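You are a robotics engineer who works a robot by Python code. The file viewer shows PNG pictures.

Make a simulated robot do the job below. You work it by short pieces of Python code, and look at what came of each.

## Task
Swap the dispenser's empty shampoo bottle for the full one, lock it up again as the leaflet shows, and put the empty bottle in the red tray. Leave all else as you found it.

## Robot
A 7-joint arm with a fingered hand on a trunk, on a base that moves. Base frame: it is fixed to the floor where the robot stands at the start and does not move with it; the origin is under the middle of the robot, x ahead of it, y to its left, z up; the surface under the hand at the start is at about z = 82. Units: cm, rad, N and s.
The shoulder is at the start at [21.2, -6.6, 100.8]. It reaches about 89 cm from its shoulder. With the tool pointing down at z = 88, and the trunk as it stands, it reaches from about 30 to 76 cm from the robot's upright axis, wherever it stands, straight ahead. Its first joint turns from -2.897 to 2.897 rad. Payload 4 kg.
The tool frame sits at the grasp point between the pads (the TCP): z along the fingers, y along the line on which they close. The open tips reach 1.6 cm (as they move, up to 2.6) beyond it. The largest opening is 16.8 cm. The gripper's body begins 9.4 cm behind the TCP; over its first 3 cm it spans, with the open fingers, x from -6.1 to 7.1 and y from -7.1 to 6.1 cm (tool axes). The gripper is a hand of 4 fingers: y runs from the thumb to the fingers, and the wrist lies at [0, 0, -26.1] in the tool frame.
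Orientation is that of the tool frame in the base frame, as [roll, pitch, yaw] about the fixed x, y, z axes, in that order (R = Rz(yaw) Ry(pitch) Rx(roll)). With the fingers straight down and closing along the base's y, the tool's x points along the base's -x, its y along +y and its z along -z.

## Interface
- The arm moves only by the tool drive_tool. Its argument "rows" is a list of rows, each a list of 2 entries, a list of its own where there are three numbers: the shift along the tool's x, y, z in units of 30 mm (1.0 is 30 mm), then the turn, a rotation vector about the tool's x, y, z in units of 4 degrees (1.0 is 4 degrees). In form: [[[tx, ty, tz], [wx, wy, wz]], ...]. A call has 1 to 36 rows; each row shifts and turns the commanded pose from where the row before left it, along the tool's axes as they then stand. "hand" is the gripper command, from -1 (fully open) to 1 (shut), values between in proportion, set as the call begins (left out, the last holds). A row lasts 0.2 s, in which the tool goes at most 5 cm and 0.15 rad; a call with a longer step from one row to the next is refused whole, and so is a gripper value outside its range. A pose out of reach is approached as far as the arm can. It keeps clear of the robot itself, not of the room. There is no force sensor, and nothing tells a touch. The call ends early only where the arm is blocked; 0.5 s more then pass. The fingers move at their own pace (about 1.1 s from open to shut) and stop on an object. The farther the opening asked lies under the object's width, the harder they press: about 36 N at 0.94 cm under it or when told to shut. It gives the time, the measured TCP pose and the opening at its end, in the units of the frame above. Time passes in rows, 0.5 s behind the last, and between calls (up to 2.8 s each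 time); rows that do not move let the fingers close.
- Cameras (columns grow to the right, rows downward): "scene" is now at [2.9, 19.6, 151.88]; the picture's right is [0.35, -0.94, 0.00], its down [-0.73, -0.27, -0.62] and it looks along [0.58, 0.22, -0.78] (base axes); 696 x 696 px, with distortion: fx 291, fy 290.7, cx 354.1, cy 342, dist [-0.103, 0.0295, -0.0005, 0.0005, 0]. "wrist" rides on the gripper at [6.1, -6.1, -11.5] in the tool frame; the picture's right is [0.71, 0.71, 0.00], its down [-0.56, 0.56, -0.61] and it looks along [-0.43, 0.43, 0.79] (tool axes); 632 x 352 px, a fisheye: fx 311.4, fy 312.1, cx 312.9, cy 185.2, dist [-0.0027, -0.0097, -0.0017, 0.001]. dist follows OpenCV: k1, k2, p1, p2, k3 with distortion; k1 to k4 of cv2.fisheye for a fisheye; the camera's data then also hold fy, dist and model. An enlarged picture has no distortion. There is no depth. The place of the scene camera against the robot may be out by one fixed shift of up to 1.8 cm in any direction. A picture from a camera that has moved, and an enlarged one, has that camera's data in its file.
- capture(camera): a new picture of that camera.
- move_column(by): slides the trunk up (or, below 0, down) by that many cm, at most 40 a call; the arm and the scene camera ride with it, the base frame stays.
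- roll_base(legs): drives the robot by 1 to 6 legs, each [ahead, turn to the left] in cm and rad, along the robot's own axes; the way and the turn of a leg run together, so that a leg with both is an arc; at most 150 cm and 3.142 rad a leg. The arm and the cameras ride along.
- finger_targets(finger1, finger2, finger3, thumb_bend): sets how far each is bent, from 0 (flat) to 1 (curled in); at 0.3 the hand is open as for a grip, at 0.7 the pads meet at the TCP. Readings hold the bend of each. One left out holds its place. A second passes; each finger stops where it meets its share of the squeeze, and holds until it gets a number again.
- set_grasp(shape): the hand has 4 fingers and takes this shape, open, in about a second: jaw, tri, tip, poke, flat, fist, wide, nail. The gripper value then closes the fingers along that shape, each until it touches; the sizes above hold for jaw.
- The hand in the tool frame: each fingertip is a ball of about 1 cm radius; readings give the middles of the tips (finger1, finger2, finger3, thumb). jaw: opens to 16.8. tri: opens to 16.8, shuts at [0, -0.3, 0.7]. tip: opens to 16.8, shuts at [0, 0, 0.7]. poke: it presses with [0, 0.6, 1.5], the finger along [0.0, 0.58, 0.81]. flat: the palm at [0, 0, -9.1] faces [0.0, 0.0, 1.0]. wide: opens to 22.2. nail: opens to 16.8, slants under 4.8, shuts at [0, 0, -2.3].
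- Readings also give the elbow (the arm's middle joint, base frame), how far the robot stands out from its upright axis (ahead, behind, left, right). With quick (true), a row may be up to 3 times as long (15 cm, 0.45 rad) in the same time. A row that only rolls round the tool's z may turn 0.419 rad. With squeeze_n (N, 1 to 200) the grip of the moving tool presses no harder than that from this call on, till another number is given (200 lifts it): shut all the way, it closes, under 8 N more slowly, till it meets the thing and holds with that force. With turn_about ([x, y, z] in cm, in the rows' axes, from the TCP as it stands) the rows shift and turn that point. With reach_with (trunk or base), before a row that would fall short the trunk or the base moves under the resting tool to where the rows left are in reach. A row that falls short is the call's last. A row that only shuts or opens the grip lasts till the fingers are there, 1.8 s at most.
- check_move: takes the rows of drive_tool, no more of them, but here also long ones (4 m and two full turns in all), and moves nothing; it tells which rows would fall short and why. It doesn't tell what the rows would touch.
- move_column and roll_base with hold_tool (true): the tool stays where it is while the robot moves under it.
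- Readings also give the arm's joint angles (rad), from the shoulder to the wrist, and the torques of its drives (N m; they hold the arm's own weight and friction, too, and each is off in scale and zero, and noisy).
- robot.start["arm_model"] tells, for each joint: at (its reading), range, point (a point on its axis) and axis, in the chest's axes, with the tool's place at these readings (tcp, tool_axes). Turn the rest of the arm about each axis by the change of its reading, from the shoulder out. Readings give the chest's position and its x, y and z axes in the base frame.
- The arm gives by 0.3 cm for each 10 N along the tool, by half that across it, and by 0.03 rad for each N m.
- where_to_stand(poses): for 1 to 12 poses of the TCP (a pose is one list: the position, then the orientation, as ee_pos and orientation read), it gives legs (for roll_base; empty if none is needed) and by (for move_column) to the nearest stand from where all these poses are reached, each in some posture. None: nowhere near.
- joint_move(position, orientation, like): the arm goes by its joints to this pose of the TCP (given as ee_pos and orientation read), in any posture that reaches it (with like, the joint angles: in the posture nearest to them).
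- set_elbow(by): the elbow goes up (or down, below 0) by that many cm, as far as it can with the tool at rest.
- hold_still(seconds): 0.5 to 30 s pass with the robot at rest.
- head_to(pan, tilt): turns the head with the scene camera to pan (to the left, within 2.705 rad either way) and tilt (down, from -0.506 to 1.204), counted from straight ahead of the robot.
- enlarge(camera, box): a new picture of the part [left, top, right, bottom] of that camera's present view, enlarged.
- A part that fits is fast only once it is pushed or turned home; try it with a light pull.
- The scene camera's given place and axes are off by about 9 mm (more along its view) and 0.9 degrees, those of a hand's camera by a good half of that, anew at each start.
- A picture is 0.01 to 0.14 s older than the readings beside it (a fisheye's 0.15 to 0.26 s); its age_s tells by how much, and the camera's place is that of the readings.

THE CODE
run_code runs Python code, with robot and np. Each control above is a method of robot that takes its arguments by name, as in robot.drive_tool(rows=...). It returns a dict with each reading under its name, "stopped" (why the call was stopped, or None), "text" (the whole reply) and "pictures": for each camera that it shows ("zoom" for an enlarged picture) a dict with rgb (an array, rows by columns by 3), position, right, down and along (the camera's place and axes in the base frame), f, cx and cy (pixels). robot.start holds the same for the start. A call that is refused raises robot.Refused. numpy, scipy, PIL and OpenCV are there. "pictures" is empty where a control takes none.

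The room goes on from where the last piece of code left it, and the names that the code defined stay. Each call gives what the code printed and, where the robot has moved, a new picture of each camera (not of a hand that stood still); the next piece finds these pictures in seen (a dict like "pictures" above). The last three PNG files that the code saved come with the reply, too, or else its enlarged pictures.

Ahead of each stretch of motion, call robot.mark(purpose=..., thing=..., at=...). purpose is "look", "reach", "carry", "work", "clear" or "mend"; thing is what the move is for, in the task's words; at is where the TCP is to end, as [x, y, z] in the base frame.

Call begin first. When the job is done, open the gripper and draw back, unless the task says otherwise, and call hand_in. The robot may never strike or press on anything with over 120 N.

Request:
begin()

```text
The code runs in /workdir/runs/start0.
time: 0.0
ee_pos: [49.76, -5.06, 112.75]
orientation: [3.141, 0.001, 3.141]
gripper_width: 16.78
shape: jaw
bend: [0.3, 0.3, 0.3, 0.3]
fingertips: [[9.32, -0.01, 0.69], [-0.08, 9.27, 0.7], [-9.34, 0.0, 0.64], [0.0, -9.23, 0.71]]
joint angles: [0.41, -0.384, -0.127, 1.698, -0.318, 1.571, -1.279]
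joint torques: [0.37, 0.06, -4.78, -5.56, 0.01, 0.04, 0.0]
elbow: [21.56, -6.58, 135.19]
trunk travel left (down, up): [-57.2, 1.8]
robot x, y, heading: [0.22, -0.18, 0.001]
stands out: [60.3, 25.5, 26.7, 26.7]
chest position: [0.01, 0.13, 108.78]
chest axes: [[1.0, 0.0, 0.0], [0.0, 1.0, 0.0], [0.0, 0.0, 1.0]]
head pan, tilt: [0.354, 0.897]
at 0 s; pictures: scene, wrist
```

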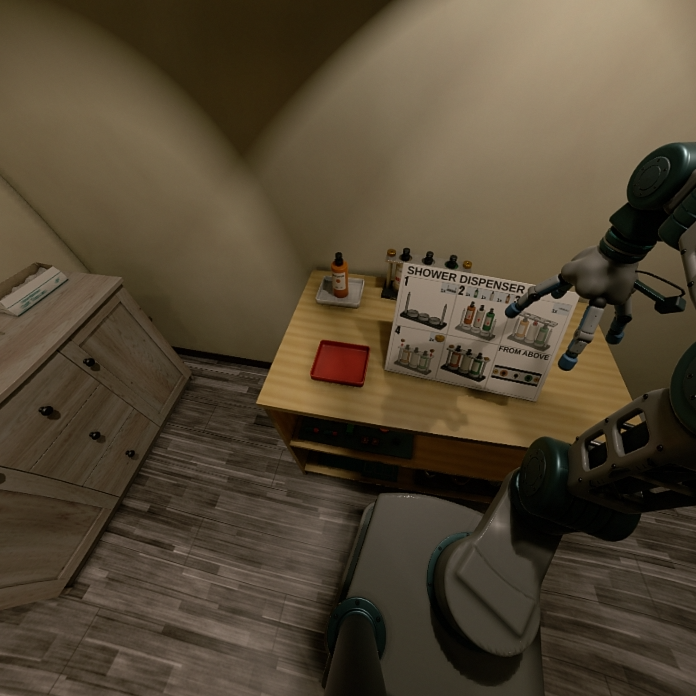

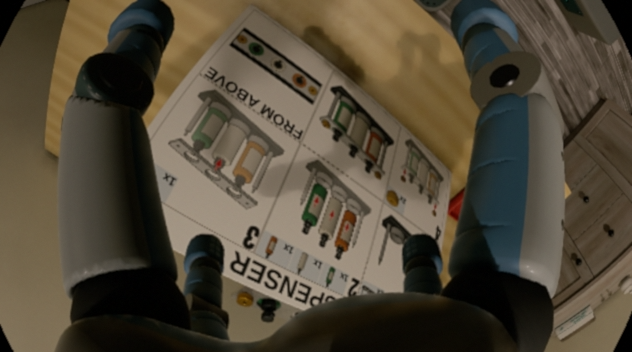

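```python
from PIL import Image
import json
print({k:v for k,v in robot.start.items() if k not in('pictures','text')})
for c,p in robot.start['pictures'].items(): print(c,{k:v for k,v in p.items() if k!='rgb'})
def zoom(cam,box,name):
    r=robot.enlarge(camera=cam,box=box)
    p=r['pictures']['zoom']
    Image.fromarray(p['rgb']).save(name+'.png')
    print(name,p['rgb'].shape,{k:v for k,v in p.items() if k!='rgb'})
    return p
z1=zoom('scene',[380,240,580,420],'z1')
z2=zoom('scene',[300,220,420,340],'z2')
z3=zoom('scene',[375,220,490,320],'z3')
```

```text
{'stopped': None, 'time': 0.0, 'ee_pos': [49.76, -5.06, 112.75], 'orientation': [3.141, 0.001, 3.141], 'gripper_width': 16.78, 'shape': 'jaw', 'bend': [0.3, 0.3, 0.3, 0.3], 'fingertips': [[9.32, -0.01, 0.69], [-0.08, 9.27, 0.7], [-9.34, 0.0, 0.64], [0.0, -9.23, 0.71]], 'joint angles': [0.41, -0.384, -0.127, 1.698, -0.318, 1.571, -1.279], 'joint torques': [0.37, 0.06, -4.78, -5.56, 0.01, 0.04, 0.0], 'elbow': [21.56, -6.58, 135.19], 'trunk travel left (down, up)': [-57.2, 1.8], 'robot x, y, heading': [0.22, -0.18, 0.001], 'stands out': [60.3, 25.5, 26.7, 26.7], 'chest position': [0.01, 0.13, 108.78], 'chest axes': [[1.0, 0.0, 0.0], [0.0, 1.0, 0.0], [0.0, 0.0, 1.0]], 'head pan, tilt': [0.354, 0.897], 'arm_model': {'at': [0.41068, -0.38467, -0.12741, 1.69821, -0.31765, 1.57062, -1.27915], 'range': [[-2.86234, 2.86234], [-2.35619, 2.35619], [-1.46608, 2.05949], [0.03491, 2.56563], [-1.46608, 1.46608], [-2.00713, 2.00713], [-3.00197, 3.00197]], 'point': [[6.0, 0.0, -15.97], [21.22, -6.63, -7.97], [21.22, -6.63, 0.01], [21.45, -6.64, 26.48], [42.6, -7.19, 30.07], [49.77, -5.03, 30.07], [49.77, -5.03, 23.07]], 'axis': [[0.0, 0.0, -1.0], [0.0, 0.0, -1.0], [0.026, 0.9997, 0.0], [0.026, 0.9997, 0.0], [0.0, 0.0, -1.0], [-0.2875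, 0.9578, 0.0], [0.0001, 0.0001, -1.0]], 'slides': [False, False, False, False, False, False, False], 'tcp': [49.77, -5.03, 3.99], 'tool_axes': [[-1.0, 0.0, -0.0001], [0.0, 1.0, 0.0001], [0.0001, 0.0001, -1.0]]}}
scene {'position': array([  2.9 ,  19.6 , 151.88]), 'right': array([ 0.347 , -0.9379,  0.    ]), 'down': array([-0.7331, -0.2713, -0.6236]), 'along': array([ 0.5849,  0.2164, -0.7817]), 'f': 291.0, 'cx': 354.1, 'cy': 342.0, 'fy': 290.7, 'dist': array([-0.103 ,  0.0295, -0.0005,  0.0005,  0.    ]), 'model': 'radial', 'age_s': 0.034}
wrist {'position': array([ 43.68, -11.09, 124.34]), 'right': array([-7.067e-01,  7.075e-01,  2.000e-04]), 'down': array([0.5576, 0.5569, 0.6156]), 'along': array([ 0.4355,  0.4351, -0.7881]), 'f': 311.4, 'cx': 312.9, 'cy': 185.2, 'fy': 312.1, 'dist': array([-0.0027, -0.0097, -0.0017,  0.001 ]), 'model': 'fisheye', 'age_s': 0.212}
z1 (696, 696, 3) {'position': array([  2.9 ,  19.6 , 151.88]), 'right': array([ 0.347 , -0.9379,  0.    ]), 'down': array([-0.7331, -0.2713, -0.6236]), 'along': array([ 0.5849,  0.2164, -0.7817]), 'f': 941.0, 'cx': -84.0, 'cy': 389.4, 'age_s': 0.034}
z2 (696, 696, 3) {'position': array([  2.9 ,  19.6 , 151.88]), 'right': array([ 0.347 , -0.9379,  0.    ]), 'down': array([-0.7331, -0.2713, -0.6236]), 'along': array([ 0.5849,  0.2164, -0.7817]), 'f': 1648.7, 'cx': 313.7, 'cy': 707.2, 'age_s': 0.034}
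z3 (696, 696, 3) {'position': array([  2.9 ,  19.6 , 151.88]), 'right': array([ 0.347 , -0.9379,  0.    ]), 'down': array([-0.7331, -0.2713, -0.6236]), 'along': array([ 0.5849,  0.2164, -0.7817]), 'f': 1684.5, 'cx': -121.0, 'cy': 778.8, 'age_s': 0.034}
at 0 s; pictures: z1.png, z2.png, z3.png
```

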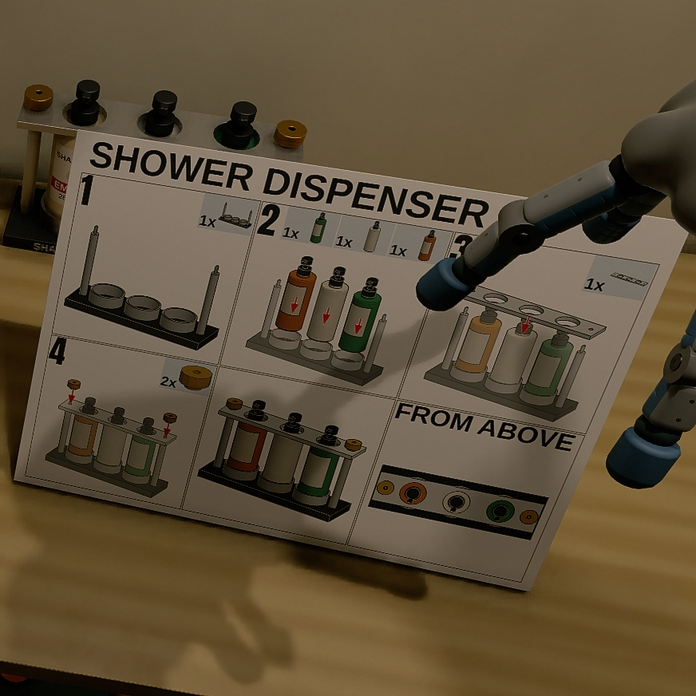

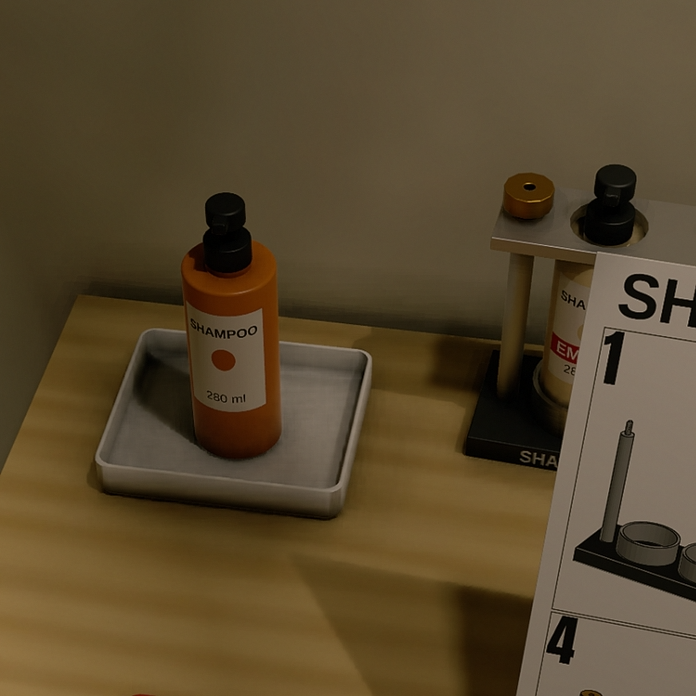

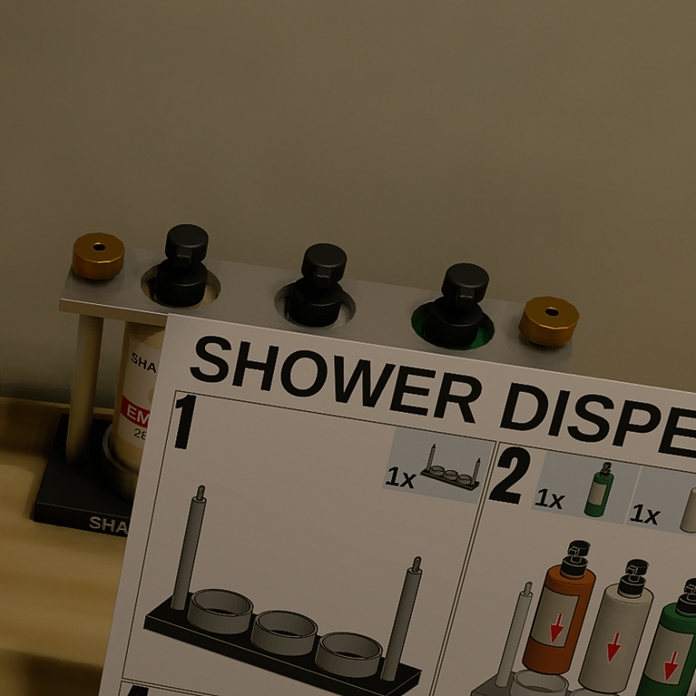

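```python
z4=zoom('scene',[395,270,465,340],'z4')
z5=zoom('scene',[385,315,455,385],'z5')
z6=zoom('scene',[435,330,555,410],'z6')
```

```text
z4 (696, 696, 3) {'position': array([  2.9 ,  19.6 , 151.88]), 'right': array([ 0.347 , -0.9379,  0.    ]), 'down': array([-0.7331, -0.2713, -0.6236]), 'along': array([ 0.5849,  0.2164, -0.7817]), 'f': 2807.5, 'cx': -395.4, 'cy': 711.9, 'age_s': 0.034}
z5 (696, 696, 3) {'position': array([  2.9 ,  19.6 , 151.88]), 'right': array([ 0.347 , -0.9379,  0.    ]), 'down': array([-0.7331, -0.2713, -0.6236]), 'along': array([ 0.5849,  0.2164, -0.7817]), 'f': 2835.9, 'cx': -301.2, 'cy': 268.5, 'age_s': 0.034}
z6 (696, 696, 3) {'position': array([  2.9 ,  19.6 , 151.88]), 'right': array([ 0.347 , -0.9379,  0.    ]), 'down': array([-0.7331, -0.2713, -0.6236]), 'along': array([ 0.5849,  0.2164, -0.7817]), 'f': 1559.5, 'cx': -436.9, 'cy': 189.4, 'age_s': 0.034}
at 0 s; pictures: z4.png, z5.png, z6.png
```

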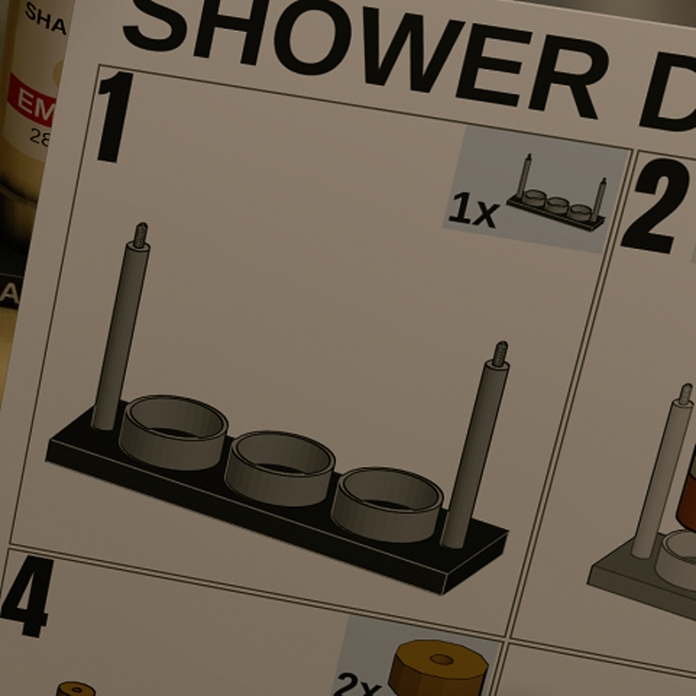

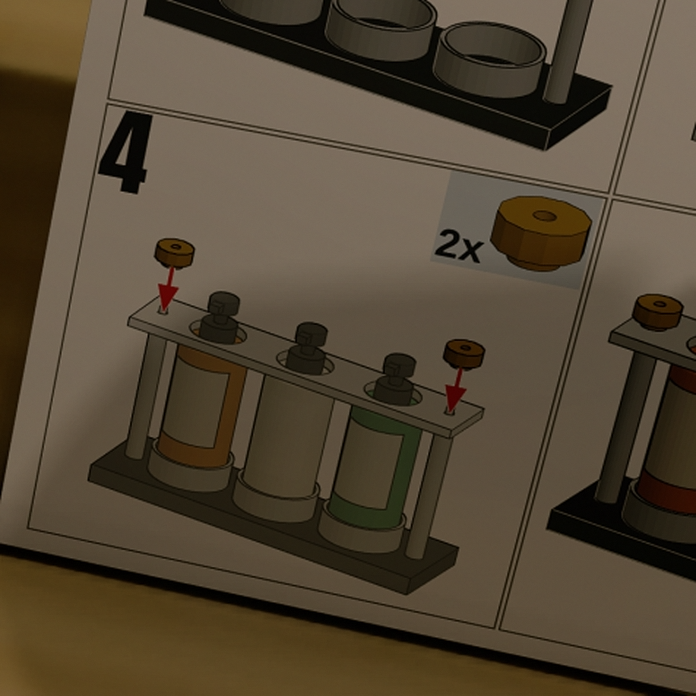

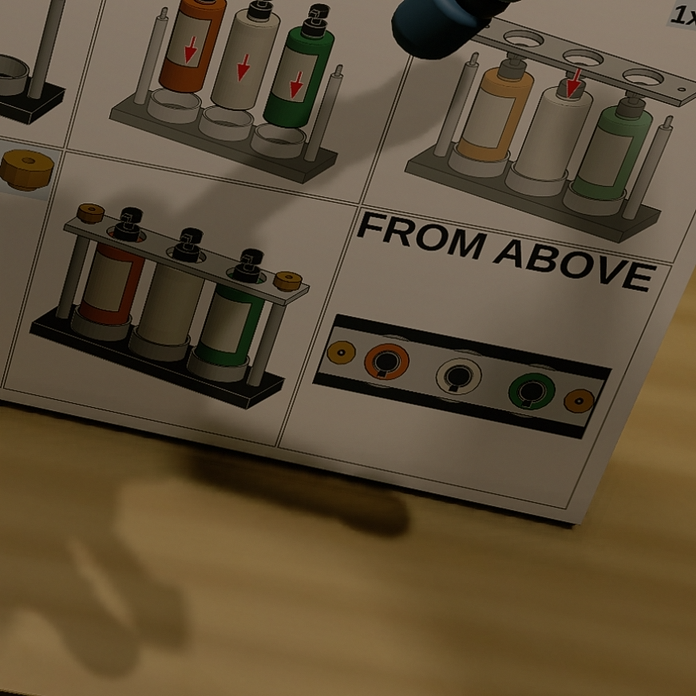

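```python
z7=zoom('scene',[450,280,570,360],'z7')
z8=zoom('scene',[378,238,428,288],'z8')
z9=zoom('wrist',[140,0,460,330],'z9')
```

```text
z7 (696, 696, 3) {'position': array([  2.9 ,  19.6 , 151.88]), 'right': array([ 0.347 , -0.9379,  0.    ]), 'down': array([-0.7331, -0.2713, -0.6236]), 'along': array([ 0.5849,  0.2164, -0.7817]), 'f': 1543.5, 'cx': -514.6, 'cy': 471.1, 'age_s': 0.034}
z8 (696, 696, 3) {'position': array([  2.9 ,  19.6 , 151.88]), 'right': array([ 0.347 , -0.9379,  0.    ]), 'down': array([-0.7331, -0.2713, -0.6236]), 'along': array([ 0.5849,  0.2164, -0.7817]), 'f': 3911.0, 'cx': -319.0, 'cy': 1425.8, 'age_s': 0.034}
z9 (632, 632, 3) {'position': array([ 43.68, -11.09, 124.34]), 'right': array([-7.067e-01,  7.075e-01,  2.000e-04]), 'down': array([0.5576, 0.5569, 0.6156]), 'along': array([ 0.4355,  0.4351, -0.7881]), 'f': 468.4, 'cx': 347.3, 'cy': 364.8, 'age_s': 0.212}
at 0 s; pictures: z7.png, z8.png, z9.png
```

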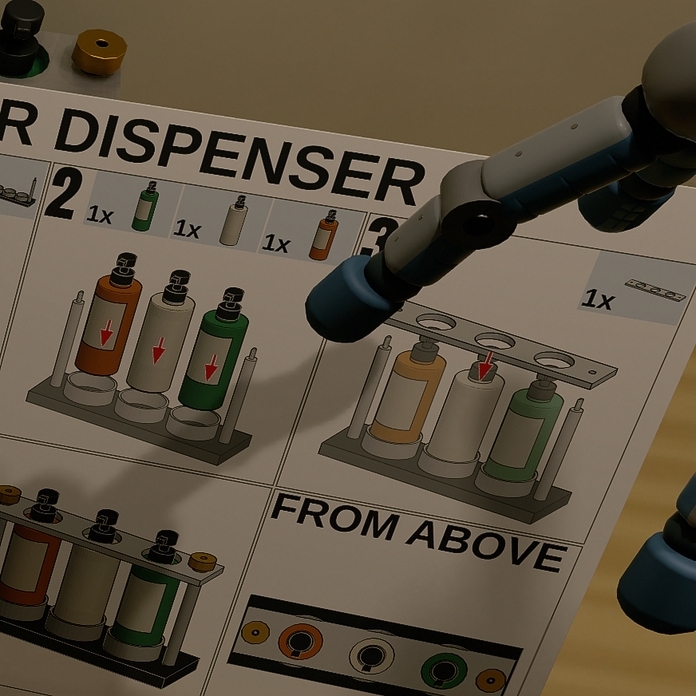

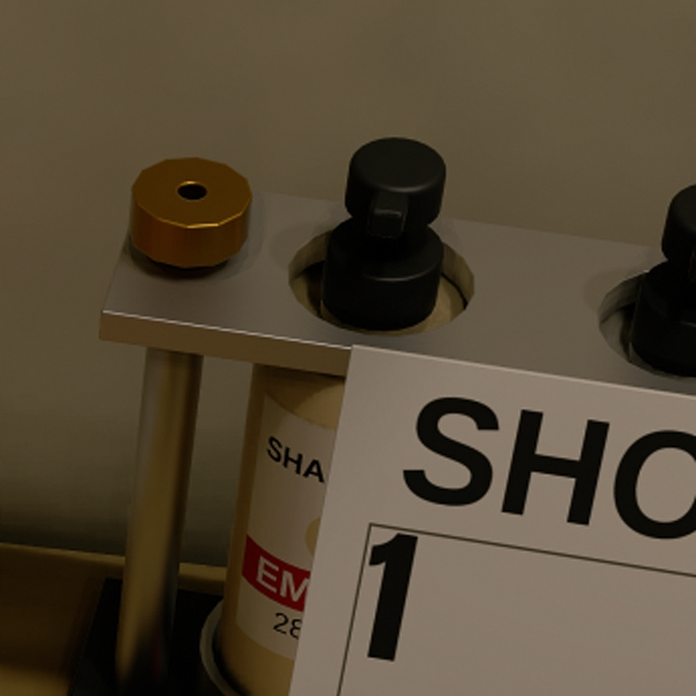

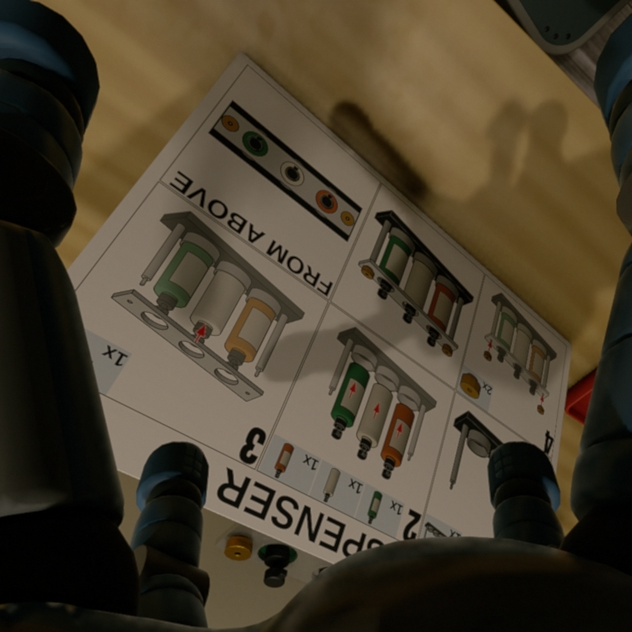

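```python
import cv2
from scipy.spatial.transform import Rotation as Rot
np.set_printoptions(precision=2,suppress=True)
def ray(p,u,v):
    if 'dist' in p and p.get('dist') is not None:
        K=np.array([[p['f'],0,p['cx']],[0,p.get('fy',p['f']),p['cy']],[0,0,1.]])
        pt=np.array([[[u,v]]],float)
        if p['model']=='fisheye': xy=cv2.fisheye.undistortPoints(pt,K,np.array(p['dist'],float))[0,0]
        else: xy=cv2.undistortPointsIter(pt,K,np.array(p['dist'],float),None,None,(3,100,1e-9))[0,0]
    else: xy=np.array([(u-p['cx'])/p['f'],(v-p['cy'])/p['f']])
    d=xy[0]*np.array(p['right'])+xy[1]*np.array(p['down'])+np.array(p['along'])
    return np.array(p['position'],float),d/np.linalg.norm(d)
def onz(p,u,v,z):
    o,d=ray(p,u,v); return o+d*(z-o[2])/d[2]
def onx(p,u,v,x):
    o,d=ray(p,u,v); return o+d*(x-o[0])/d[0]
def proj(p,X):
    X=np.atleast_2d(np.array(X,float))-np.array(p['position'])
    c=np.stack([X@np.array(p['right']),X@np.array(p['down']),X@np.array(p['along'])],1)
    if 'dist' in p and p.get('dist') is not None:
        K=np.array([[p['f'],0,p['cx']],[0,p.get('fy',p['f']),p['cy']],[0,0,1.]])
        if p['model']=='fisheye': return cv2.fisheye.projectPoints(c[None],np.zeros(3),np.zeros(3),K,np.array(p['dist'],float))[0][0]
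        return cv2.projectPoints(c,np.zeros(3),np.zeros(3),K,np.array(p['dist'],float))[0][:,0]
    return np.stack([p['f']*c[:,0]/c[:,2]+p['cx'],p['f']*c[:,1]/c[:,2]+p['cy']],1)
def tri(obs):
    A=np.zeros((3,3));b=np.zeros(3)
    R=[ray(*o) for o in obs]
    for o,d in R:
        M=np.eye(3)-np.outer(d,d);A+=M;b+=M@o
    X=np.linalg.solve(A,b)
    return X,[round(float(np.linalg.norm(np.cross(X-o,d))),2) for o,d in R]
S0=robot.start['pictures']['scene'];W0=robot.start['pictures']['wrist']
for n,(u,v) in dict(tblFL=(257,402),tblBL=(312,271),tblFR=(528,447),tblR=(630,400),redFL=(311,379),redFR=(364,387),redBL=(320,341),redBR=(369,348),leafL=(385,369),leafR=(535,402)).items(): print(n,onz(S0,u,v,82))
for n,(u,v) in dict(trayFL=(102,493),trayFR=(336,518),baseFL=(464,455),botfront=(236,458),tblBL=(79,295)).items(): print(n,onz(z2,u,v,82))
print('right knob',tri([(z3,549,311),(z9,238,548)]))
print('green pump',tri([(z3,466,276),(z9,275,580)]))
print('leaf BR',tri([(z1,527,591),(z9,243,54)]))
print('leaf BL',tri([(z1,14,481),(z9,571,343)]))
print('leaf frame 3/FROMABOVE corner',tri([(z1,397,400),(z9,330,301)]))
print('S of dispenser R', tri([(z1,489,225),(z9,220,476)]))
za=zoom('scene',[398,288,418,308],'za')
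```

```text
tblFL [26.89 56.18 82.  ]
tblBL [82.41 66.33 82.  ]
tblFR [ 38.89 -12.93  82.  ]
tblR [ 62.52 -41.76  82.  ]
redFL [38.56 45.66 82.  ]
redFR [41.31 30.92 82.  ]
redBL [51.91 48.95 82.  ]
redBR [54.57 33.91 82.  ]
leafL [48.97 27.2  82.  ]
leafR [ 52.62 -14.72  82.  ]
trayFL [66.29 56.71 82.  ]
trayFR [69.2  42.71 82.  ]
baseFL [77.09 37.15 82.  ]
botfront [71.96 50.26 82.  ]
tblBL [83.16 66.25 82.  ]
right knob (array([83.52, 12.49, 98.32]), [0.51, 0.51])
green pump (array([ 82.61,  17.06, 100.16]), [0.32, 0.32])
leaf BR (array([ 51.35, -14.06,  83.82]), [0.19, 0.19])
leaf BL (array([47.54, 26.99, 83.01]), [0.29, 0.29])
leaf frame 3/FROMABOVE corner (array([56.92,  0.32, 95.01]), [0.29, 0.29])
S of dispenser R (array([ 64.4 ,  -0.88, 106.98]), [0.11, 0.11])
za (696, 696, 3) {'position': array([  2.9 ,  19.6 , 151.88]), 'right': array([ 0.35, -0.94,  0.  ]), 'down': array([-0.73, -0.27, -0.62]), 'along': array([ 0.58,  0.22, -0.78]), 'f': 4126.3, 'cx': -420.9, 'cy': 976.2, 'age_s': 0.034}
at 0 s; pictures: za.png
```

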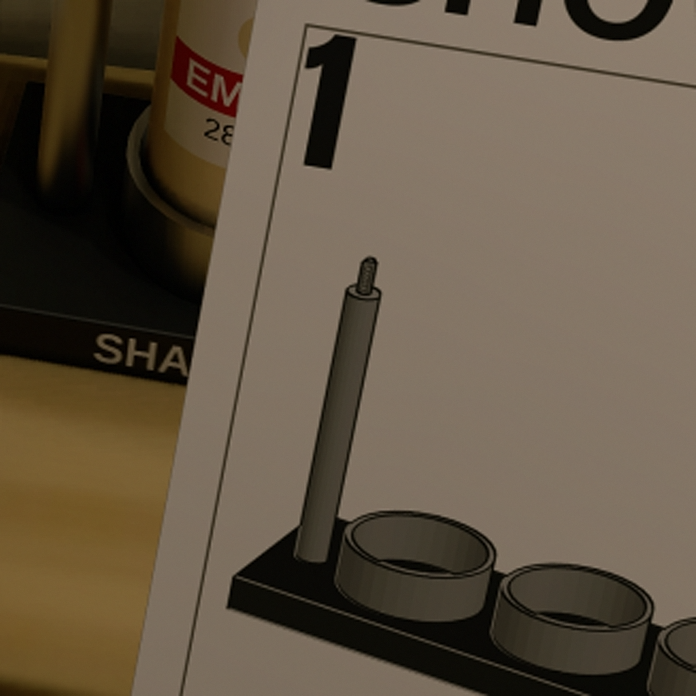

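```python
zb=zoom('scene',[250,360,570,680],'zb')
zc=zoom('scene',[100,200,400,500],'zc')
for n,(u,v) in dict(cab_corner=(190,375),cab_front=(63,590),skirt1=(180,355),skirt2=(268,368),tblleg=(305,476)).items(): print(n,onz(S0,u,v,0))
for zz in (82,88,95): print('cab top',zz,onz(S0,122,278,zz),onz(S0,0,383,zz))
print('left knob',onz(z3,99,246,98.3),'right',onz(z3,549,311,98.3))
print('pumps',onz(z3,187,238,100.5),onz(z3,325,256,100.5),onz(z3,466,276,100.5))
pi=np.pi
for poses in ([[83.5,12.5,98,pi,0,pi],[79.5,34.5,98,pi,0,pi]],
  [[83.5,12.5,98,pi,0,pi],[79.5,34.5,98,pi,0,pi],[80.5,30,116,pi,0,pi],[74,51,100,pi,0,pi],[46,40,100,pi,0,pi]]):
    r=robot.where_to_stand(poses=poses);print(r['text'])
```

```text
zb (696, 696, 3) {'position': array([  2.9 ,  19.6 , 151.88]), 'right': array([ 0.35, -0.94,  0.  ]), 'down': array([-0.73, -0.27, -0.62]), 'along': array([ 0.58,  0.22, -0.78]), 'f': 571.2, 'cx': 230.0, 'cy': -35.6, 'age_s': 0.034}
zc (696, 696, 3) {'position': array([  2.9 ,  19.6 , 151.88]), 'right': array([ 0.35, -0.94,  0.  ]), 'down': array([-0.73, -0.27, -0.62]), 'along': array([ 0.58,  0.22, -0.78]), 'f': 618.5, 'cx': 592.7, 'cy': 328.2, 'age_s': 0.034}
cab_corner [ 55.5 149.6   0. ]
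cab_front [-50.84 129.95   0.  ]
skirt1 [ 65.71 166.87   0.  ]
skirt2 [ 78.09 105.19   0.  ]
tblleg [28.04 54.94  0.  ]
cab top 82 [ 53.63 138.24  82.  ] [  3.33 133.34  82.  ]
cab top 88 [ 49.28 128.05  88.  ] [  3.29 123.57  88.  ]
cab top 95 [ 44.19 116.17  95.  ] [  3.25 112.18  95.  ]
left knob [81.93 36.08 98.3 ] right [84.48 12.44 98.3 ]
pumps [ 80.98  31.26 100.5 ] [ 81.9   24.17 100.5 ] [ 82.67  17.06 100.5 ]
legs: None
by: None
legs: None
by: None
at 0 s; pictures: scene, wrist, zb.png, zc.png
```

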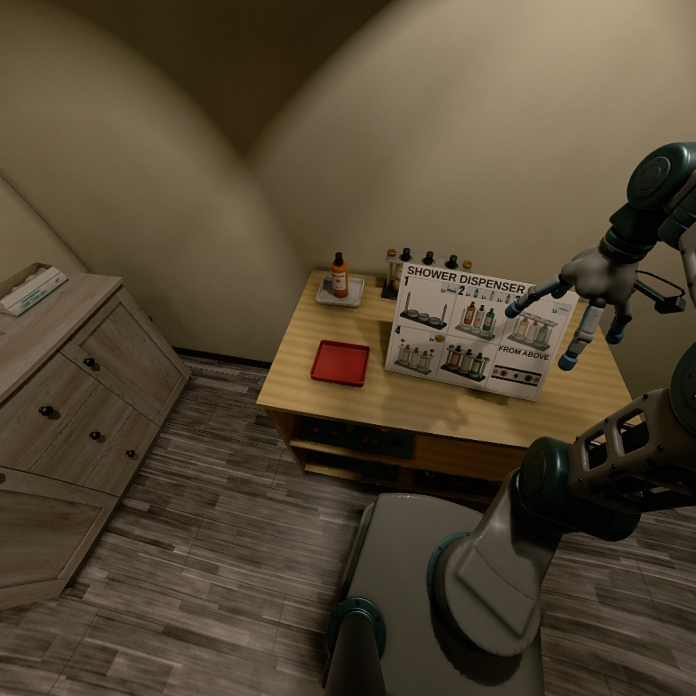

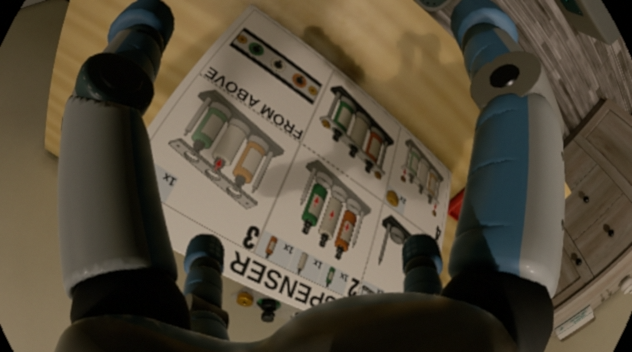

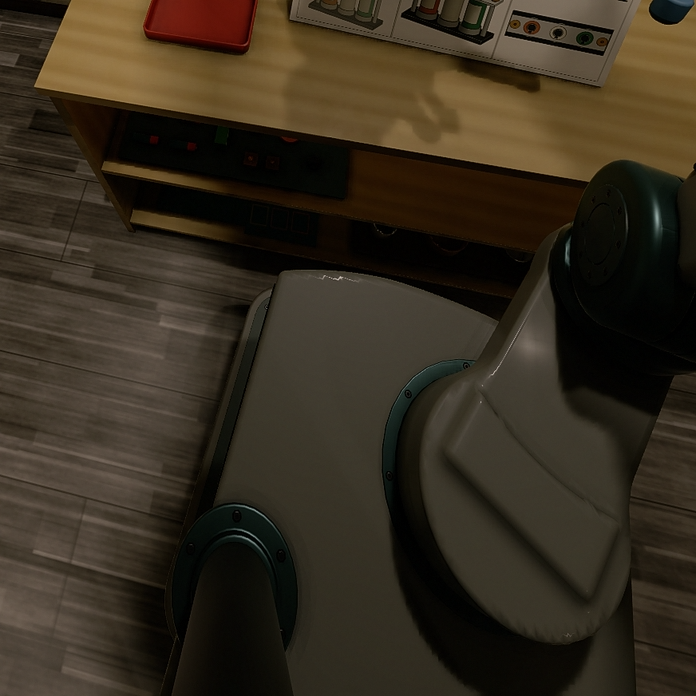

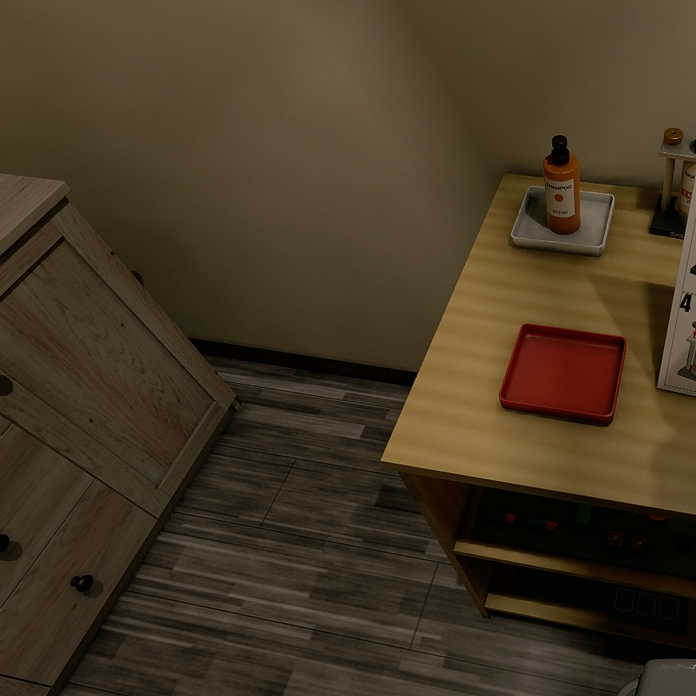

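```python
for p in ([83.5,12.5,98],[81,36,98],[80,12,98],[78,12,98],[76,12,98],[74,12,98],[78,35,98],[76,35,98],[74,51,100],[74,35,98],[46,40,100]):
    r=robot.where_to_stand(poses=[p+[pi,0,pi]]);print(p,r['text'].replace('\n',' '))
for zz in (30,60,80,90,92): print(zz,onz(zb,283,270,zz),onz(zb,400,284,zz),onz(zb,497,320,zz),onz(zb,215,505,zz),onz(zb,634,660,zz))
r=robot.check_move(rows=[[[-(83.5-49.76)/3,(12.5+5.06)/3,(112.75-98)/3],[0,0,0]]]);print(r['text'])
```

```text
[83.5, 12.5, 98] legs: None by: None
[81, 36, 98] legs: [[0.0, 1.107], [100.62, 0.0], [0.0, -1.107]] by: 0.0
[80, 12, 98] legs: [[7.5, 0.0], [0.0, 0.262]] by: 0.0
[78, 12, 98] legs: [[7.5, 0.0], [0.0, 0.262]] by: 0.0
[76, 12, 98] legs: [[7.5, 0.0], [0.0, 0.262]] by: 0.0
[74, 12, 98] legs: [[7.5, 0.0], [0.0, 0.262]] by: 0.0
[78, 35, 98] legs: [[0.0, 1.107], [100.62, 0.0], [0.0, -1.107]] by: 0.0
[76, 35, 98] legs: [[0.0, 1.107], [100.62, 0.0], [0.0, -1.107]] by: 0.0
[74, 51, 100] legs: [[0.0, 1.25], [94.87, 0.0], [0.0, -1.25]] by: 0.0
[74, 35, 98] legs: [[0.0, -1.571], [-30.0, 0.0], [0.0, 1.833]] by: 0.0
[46, 40, 100] legs: [[0.0, -1.571], [-15.0, 0.0], [0.0, 1.571]] by: 0.0
30 [27.47 17.88 30.  ] [32.87 -3.53 30.  ] [ 33.19 -21.12  30.  ] [-7.59 18.2  30.  ] [ -2.04 -41.88  30.  ]
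60 [21.43 18.3  60.  ] [25.49  2.17 60.  ] [ 25.73 -11.1   60.  ] [-5.01 18.55 60.  ] [ -0.82 -26.74  60.  ]
80 [17.39 18.58 80.  ] [20.57  5.96 80.  ] [20.76 -4.42 80.  ] [-3.28 18.78 80.  ] [ -0.01 -16.66  80.  ]
90 [15.38 18.72 90.  ] [18.11  7.86 90.  ] [18.28 -1.08 90.  ] [-2.42 18.89 90.  ] [  0.39 -11.61  90.  ]
92 [14.97 18.75 92.  ] [17.62  8.24 92.  ] [17.78 -0.41 92.  ] [-2.25 18.91 92.  ] [  0.47 -10.6   92.  ]
would fall short: row 1 (row 1: the arm can't take that pose from this posture; short by 11.4 cm and 0.0 rad; no clear posture reaches the last pose from here; it does with the base 10.0 cm ahead and 0.0 to the left; it does with the tool turned by [0.367, -0.367, 0.0] rad about the base axes; with reach_with the robot looks for a place from which the rows are in reach)
fingertips at the last pose, as now bent (base frame): [[74.2, 12.5, 97.3], [83.5, 21.8, 97.3], [92.8, 12.5, 97.3], [83.5, 3.2, 97.3]]
at 0 s; pictures: scene, wrist
```

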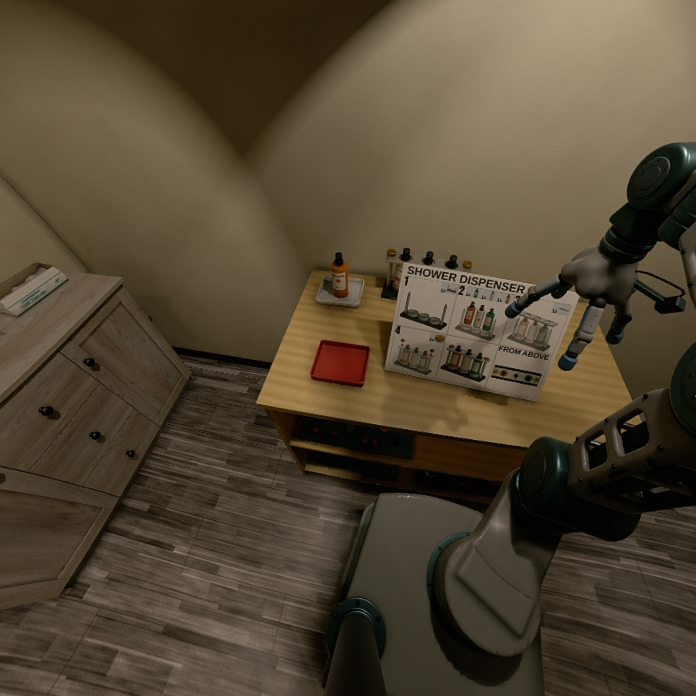

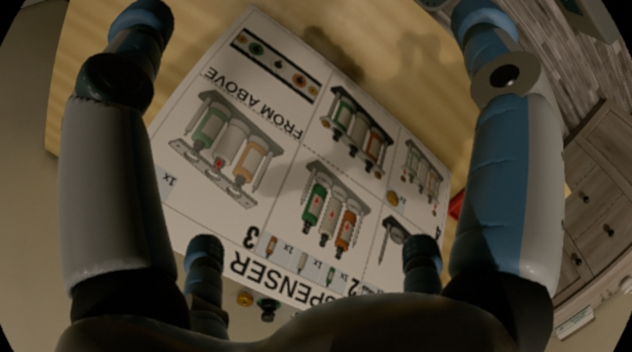

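```python
zd=zoom('wrist',[380,0,632,200],'zd')
ze=zoom('scene',[320,440,440,560],'ze')
zf=zoom('scene',[490,280,640,390],'zf')
```

```text
zd (632, 632, 3) {'position': array([ 43.68, -11.09, 124.34]), 'right': array([-0.71,  0.71,  0.  ]), 'down': array([0.56, 0.56, 0.62]), 'along': array([ 0.44,  0.44, -0.79]), 'f': 284.2, 'cx': 22.3, 'cy': 609.4, 'age_s': 0.212}
ze (696, 696, 3) {'position': array([  2.9 ,  19.6 , 151.88]), 'right': array([ 0.35, -0.94,  0.  ]), 'down': array([-0.73, -0.27, -0.62]), 'along': array([ 0.58,  0.22, -0.78]), 'f': 1522.6, 'cx': 203.7, 'cy': -519.9, 'age_s': 0.034}
zf (696, 696, 3) {'position': array([  2.9 ,  19.6 , 151.88]), 'right': array([ 0.35, -0.94,  0.  ]), 'down': array([-0.73, -0.27, -0.62]), 'along': array([ 0.58,  0.22, -0.78]), 'f': 1180.5, 'cx': -563.4, 'cy': 378.2, 'age_s': 0.034}
at 0 s; pictures: zd.png, ze.png, zf.png
```

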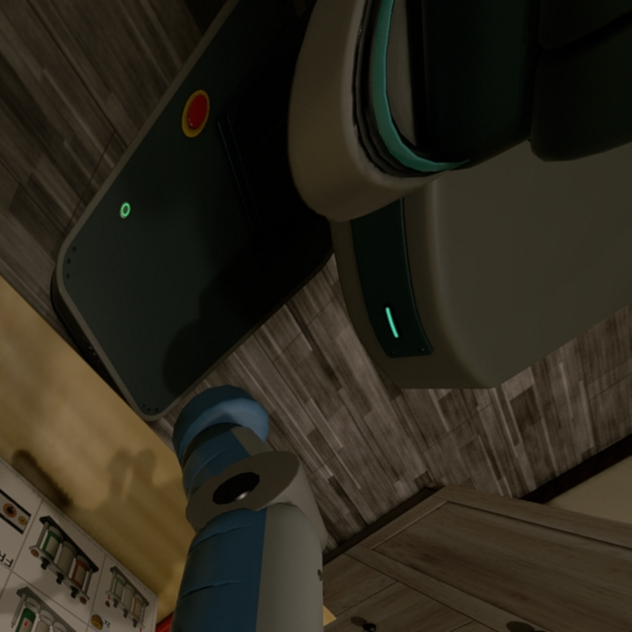

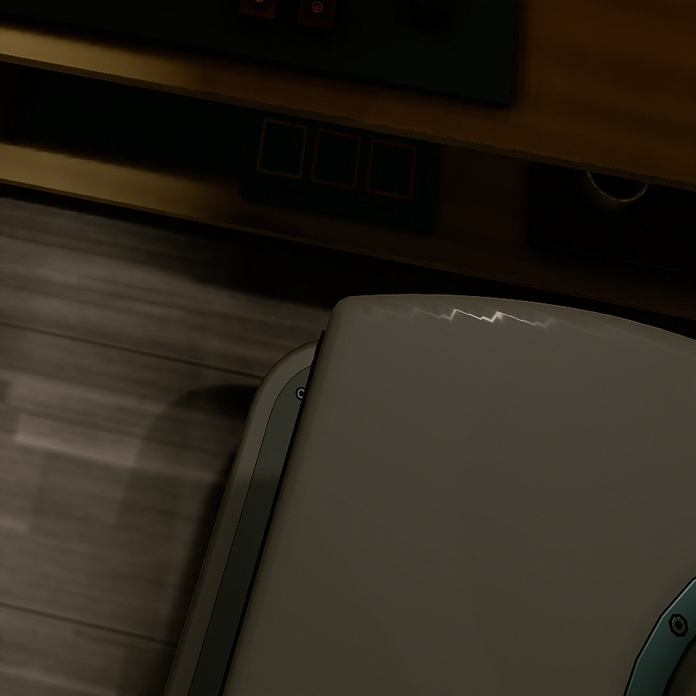

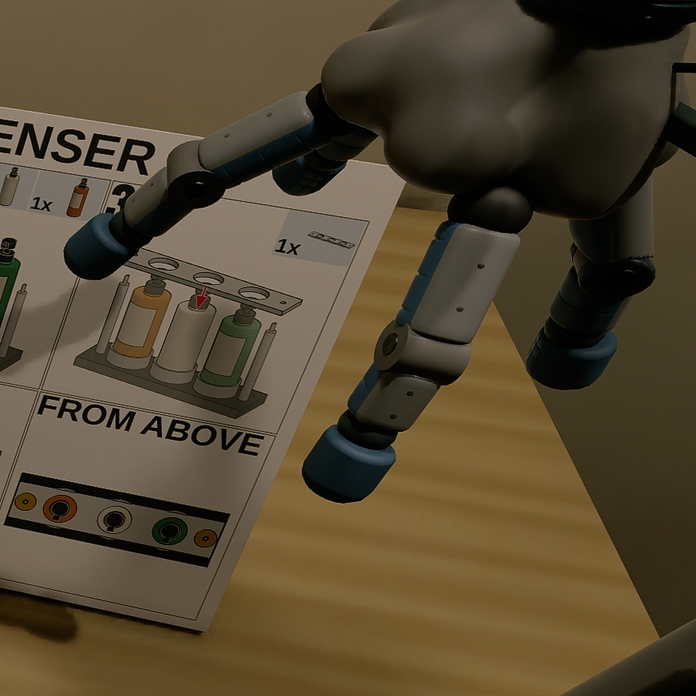

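```python
for zz in (10,15,20,25,30):
    print(zz,'wrist: FL',onz(zd,150,421,zz),'FR',onz(zd,57,262,zz),'frontmid',onz(zd,90,355,zz),'right side',onz(zd,150,122,zz),'left side',onz(zd,260,330,zz))
    print('   scene: corner',onz(ze,275,363,zz),'side',onz(ze,172,670,zz),'front',onz(ze,318,340,zz))
print('screw',tri([(ze,301,393),(zd,155,409)]),tri([(ze,301,393),(zd,146,407)]))
print('trunk corner',tri([(ze,342,298),(zd,492,388)]))
# table edge in wrist
for zz in (81,82,83):
    a,b=onz(zd,0,275,zz),onz(zd,170,448,zz); print(zz,a,b, np.arctan2(*(a-b)[[0,1]]*[1,-1]))
    a,b=onz(zb,36,86,zz),onz(zb,585,181,zz); print(zz,a,b, np.arctan2(*(b-a)[[0,1]]*[1,-1]))
def Rof(o): return Rot.from_euler('xyz',o).as_matrix()
def tipsW(r): return np.array(r['ee_pos'])+np.array(r['fingertips'])@Rof(r['orientation']).T
print(tipsW(robot.start)); print(proj(zf,tipsW(robot.start))); print(proj(W0,tipsW(robot.start)))
im=Image.fromarray(zd['rgb']).crop((0,180,300,480)).resize((900,900),Image.LANCZOS).point(lambda x:min(255,int(255*(x/255)**0.55)));im.save('a.png')
im=Image.fromarray(ze['rgb']).point(lambda x:min(255,int(255*(x/255)**0.5)));im.save('b.png')
```

```text
10 wrist: FL [19.62 25.6  10.  ] FR [ 19.01 -22.91  10.  ] frontmid [23.87 -2.11 10.  ] right side [ -8.31 -23.62  10.  ] left side [-14.08  28.25  10.  ]
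   scene: corner [24.75 21.48 10.  ] side [ 3.43 22.27 10.  ] front [27.54 18.7  10.  ]
15 wrist: FL [20.67 24.   15.  ] FR [ 20.09 -22.39  15.  ] frontmid [24.74 -2.51 15.  ] right side [ -6.03 -23.07  15.  ] left side [-11.55  26.53  15.  ]
   scene: corner [23.98 21.42 15.  ] side [ 3.41 22.18 15.  ] front [26.67 18.73 15.  ]
20 wrist: FL [21.72 22.39 20.  ] FR [ 21.17 -21.88  20.  ] frontmid [25.6 -2.9 20. ] right side [ -3.76 -22.53  20.  ] left side [-9.03 24.81 20.  ]
   scene: corner [23.21 21.35 20.  ] side [ 3.4  22.08 20.  ] front [25.8  18.76 20.  ]
25 wrist: FL [22.78 20.79 25.  ] FR [ 22.25 -21.36  25.  ] frontmid [26.47 -3.29 25.  ] right side [ -1.49 -21.98  25.  ] left side [-6.5  23.09 25.  ]
   scene: corner [22.44 21.28 25.  ] side [ 3.38 21.99 25.  ] front [24.94 18.79 25.  ]
30 wrist: FL [23.83 19.18 30.  ] FR [ 23.33 -20.84  30.  ] frontmid [27.34 -3.68 30.  ] right side [  0.79 -21.43  30.  ] left side [-3.98 21.37 30.  ]
   scene: corner [21.67 21.22 30.  ] side [ 3.36 21.9  30.  ] front [24.07 18.82 30.  ]
screw (array([20.88, 18.77, 26.96]), [0.2, 0.2]) (array([21.44, 18.45, 21.44]), [0.58, 0.58])
trunk corner (array([14.53, 18.59, 92.5 ]), [0.31, 0.31])
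81 [ 38.95 -18.99  81.  ] [34.21  7.45 81.  ] 0.17716027804670528
81 [27.   56.59 81.  ] [ 39.28 -13.08  81.  ] 0.1744046471394179
82 [ 39.06 -18.81  82.  ] [34.43  7.02 82.  ] 0.1771602780467053
82 [26.66 56.07 82.  ] [ 38.77 -12.61  82.  ] 0.17440464713941795
83 [ 39.17 -18.63  83.  ] [34.65  6.59 83.  ] 0.17716027804670537
83 [26.32 55.54 83.  ] [ 38.25 -12.15  83.  ] 0.17440464713941795
[[ 40.44  -5.06 112.05]
 [ 49.85   4.21 112.06]
 [ 59.1   -5.07 112.12]
 [ 49.76 -14.29 112.03]]
[[330.45 477.27]
 [ 92.96 262.7 ]
 [295.26 182.56]
 [543.91 371.11]]
[[469.34  41.2 ]
 [413.24 253.59]
 [209.82 254.16]
 [156.67  42.7 ]]
at 0 s; pictures: a.png, b.png
```

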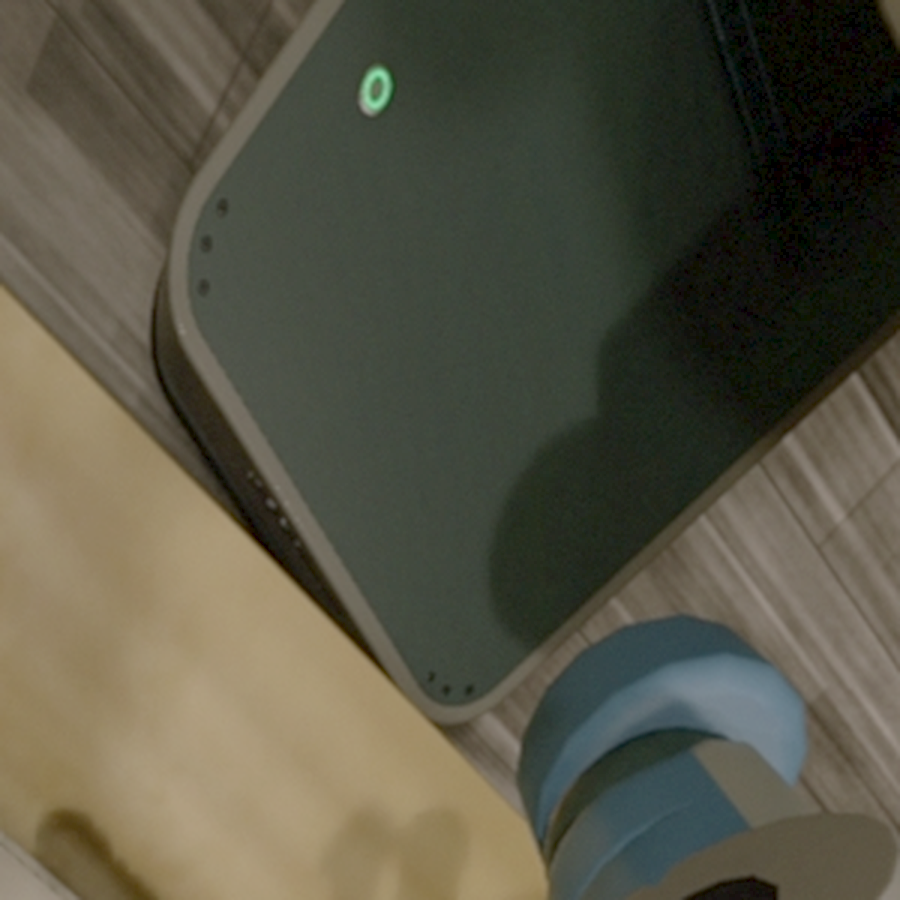

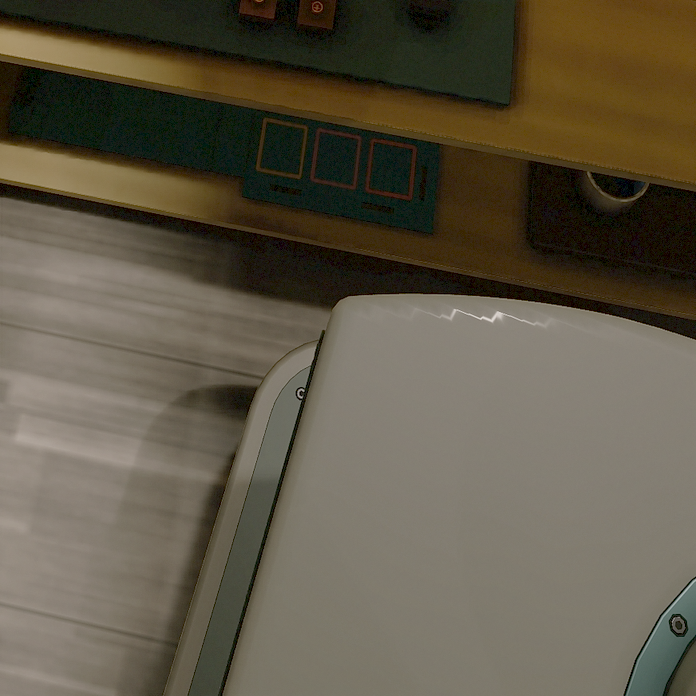

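```python
A0=0.176
nv=np.array([np.cos(A0),np.sin(A0),0]);lv=np.array([-np.sin(A0),np.cos(A0),0]);zv=np.array([0,0,1.])
def T(p): p=np.array(p);return np.array([p@nv,p@lv,p[2]])
def B(n,l,z): return n*nv+l*lv+z*zv
def onn(p,u,v,n):
    o,d=ray(p,u,v); return T(o+d*(n-o@nv)/(d@nv))
bf=T(onz(z2,238,458,82.4));print('bottle front',bf)
n0=bf[0]+2.3
print('pump top',onn(z2,226,204,n0),'collar top',onn(z2,227,236,n0),'shoulder',onn(z2,229,263,n0),onn(z2,182,262,n0),onn(z2,277,266,n0))
print('base FL bottom',T(onz(z2,464,455,82)),'table BL',T(onz(z2,79,295,82)),'table back',T(onz(z2,480,340,82)))
fl=T(onz(z2,464,455,82))
top=onn(z2,466,434,fl[0]);print('base FL top',top,'base BL top',T(onz(z2,491,350,top[2])))
pb=T(onz(z2,508,392,top[2]));print('post bottom',pb)
for n1 in (pb[0],pb[0]-1):
  print(n1,'nutL top',onn(z8,192,190,n1),'nutR top',onn(z3,550,312,n1),'pump1 top',onn(z8,397,164,n1),'p2',onn(z3,325,256,n1),'p3',onn(z3,466,276,n1),'hole1',onn(z8,381,276,n1),'nut bottom',onn(z8,187,237,n1))
  zp=onn(z8,381,276,n1)[2]
  print(' plate FL',T(onz(z8,101,313,zp)),'BL',T(onz(z8,150,178,zp)),'back',T(onz(z8,600,240,zp)),'hole',T(onz(z8,290,272,zp)),T(onz(z8,474,282,zp)))
print('wall/skirt',T(onz(zc,193,352,0)),T(onz(zc,410,386,0)))
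for nme,(u,v) in dict(FL=(311,379),FR=(364,387),BL=(320,341),BR=(369,348)).items(): print('red',nme,T(onz(S0,u,v,82)))
print('leaf',T(tri([(z1,527,591),(z9,243,54)])[0]),T(tri([(z1,14,481),(z9,571,343)])[0]),T(tri([(z1,489,225),(z9,220,476)])[0]))
for n1 in (62,64,66): print('leaf TL',onn(z1,76,131,n1),'TR',onn(zf,406,176,n1))
```

```text
bottle front [79.25 36.66 82.4 ]
pump top [81.55 37.21 98.84] collar top [81.55 37.24 96.78] shoulder [81.55 37.2  94.99] [81.55 39.93 94.7 ] [81.55 34.45 95.15]
base FL bottom [82.41 23.08 82.  ] table BL [93.48 50.66 82.  ] table back [93.58 23.39 82.  ]
base FL top [82.41 23.08 83.72] base BL top [90.56 22.47 83.72]
post bottom [86.71 20.97 83.72]
86.71472604683728 nutL top [86.71 21.16 98.45] nutR top [86.71 -2.98 97.32] pump1 top [86.71 16.56 99.68] p2 [86.71  9.23 99.29] p3 [86.71  1.83 98.96] hole1 [86.71 16.51 96.67] nut bottom [86.71 21.14 97.17]
 plate FL [84.1  22.85 96.67] BL [89.7  22.28 96.67] back [89.08 11.47 96.67] hole [86.49 18.64 96.67] [86.87 14.34 96.67]
85.71472604683728 nutL top [85.71 21.13 99.11] nutR top [85.71 -2.71 98.  ] pump1 top [ 85.71  16.59 100.33] p2 [85.71  9.35 99.94] p3 [85.71  2.04 99.62] hole1 [85.71 16.54 97.36] nut bottom [85.71 21.12 97.85]
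 plate FL [83.14 22.8  97.36] BL [88.67 22.24 97.36] back [88.05 11.56 97.36] hole [85.49 18.64 97.36] [85.86 14.39 97.36]
wall/skirt [ 94.79 158.53   0.  ] [94.79 89.02  0.  ]
red FL [45.96 38.2  82.  ]
red FR [46.09 23.21 82.  ]
red BL [59.67 39.1  82.  ]
red BR [59.67 23.84 82.  ]
leaf [ 48.09 -22.83  83.82] [51.53 18.25 83.01] [ 63.25 -12.15 106.98]
leaf TL [ 62.    17.58 112.11] TR [ 62.   -23.33 109.69]
leaf TL [ 64.    17.53 110.68] TR [ 64.   -24.84 108.18]
leaf TL [ 66.    17.49 109.25] TR [ 66.   -26.35 106.66]
at 0 s; pictures: none, as the robot has not moved
```

```python
import time, pickle
LOG=[]
def st(r,tag=''):
    global last
    last=r;LOG.append((tag,{k:v for k,v in r.items() if k not in('pictures',)}))
    print(tag,'t',r.get('time'),'stop',r.get('stopped'),'T',T(r['ee_pos']),'o',r['orientation'],'q',r['joint angles'],'base',r['robot x, y, heading'],'chest',r['chest position'])
    return r
robot.mark(purpose='reach',thing='dispenser',at=[round(float(x),1) for x in B(59.3,9,114.5)])
st(robot.move_column(by=1.8),'col')
st(robot.roll_base(legs=[[0,1.66],[14.05,0],[0,-1.484]]),'side')
print(last['text'])
```

```text
col t 0.9 stop None T [ 48.07 -13.55 114.59] o [3.141, 0.001, 3.141] q [0.408, -0.384, -0.127, 1.696, -0.312, 1.573, -1.285] base [0.22, -0.18, 0.001] chest [0.02, -0.0, 110.58]
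side t 9.8 stop None T [ 50.8    7.73 114.57] o [-3.141, 0.0, -3.0] q [0.41, -0.384, -0.129, 1.702, -0.312, 1.569, -1.285] base [-1.17, 14.3, 0.141] chest [-1.17, 14.58, 110.55]
time: 9.8
ee_pos: [48.66, 16.51, 114.57]
orientation: [-3.141, 0.0, -3.0]
gripper_width: 16.78
shape: jaw
bend: [0.3, 0.3, 0.3, 0.3]
fingertips: [[9.32, -0.01, 0.69], [-0.08, 9.27, 0.7], [-9.34, 0.0, 0.64], [0.0, -9.23, 0.71]]
joint angles: [0.41, -0.384, -0.129, 1.702, -0.312, 1.569, -1.285]
joint torques: [0.03, 0.1, -4.94, -5.8, -0.01, 0.09, 0.01]
elbow: [20.68, 11.01, 137.16]
trunk travel left (down, up): [-59.0, 0.0]
robot x, y, heading: [-1.17, 14.3, 0.141]
stands out: [60.2, 26.4, 26.7, 26.7]
chest position: [-1.17, 14.58, 110.55]
chest axes: [[0.9899, 0.1421, 0.0], [-0.1421, 0.9899, 0.0001], [0.0001, -0.0001, 1.0]]
head pan, tilt: [0.354, 0.897]
at 10 s; pictures: scene, wrist
```

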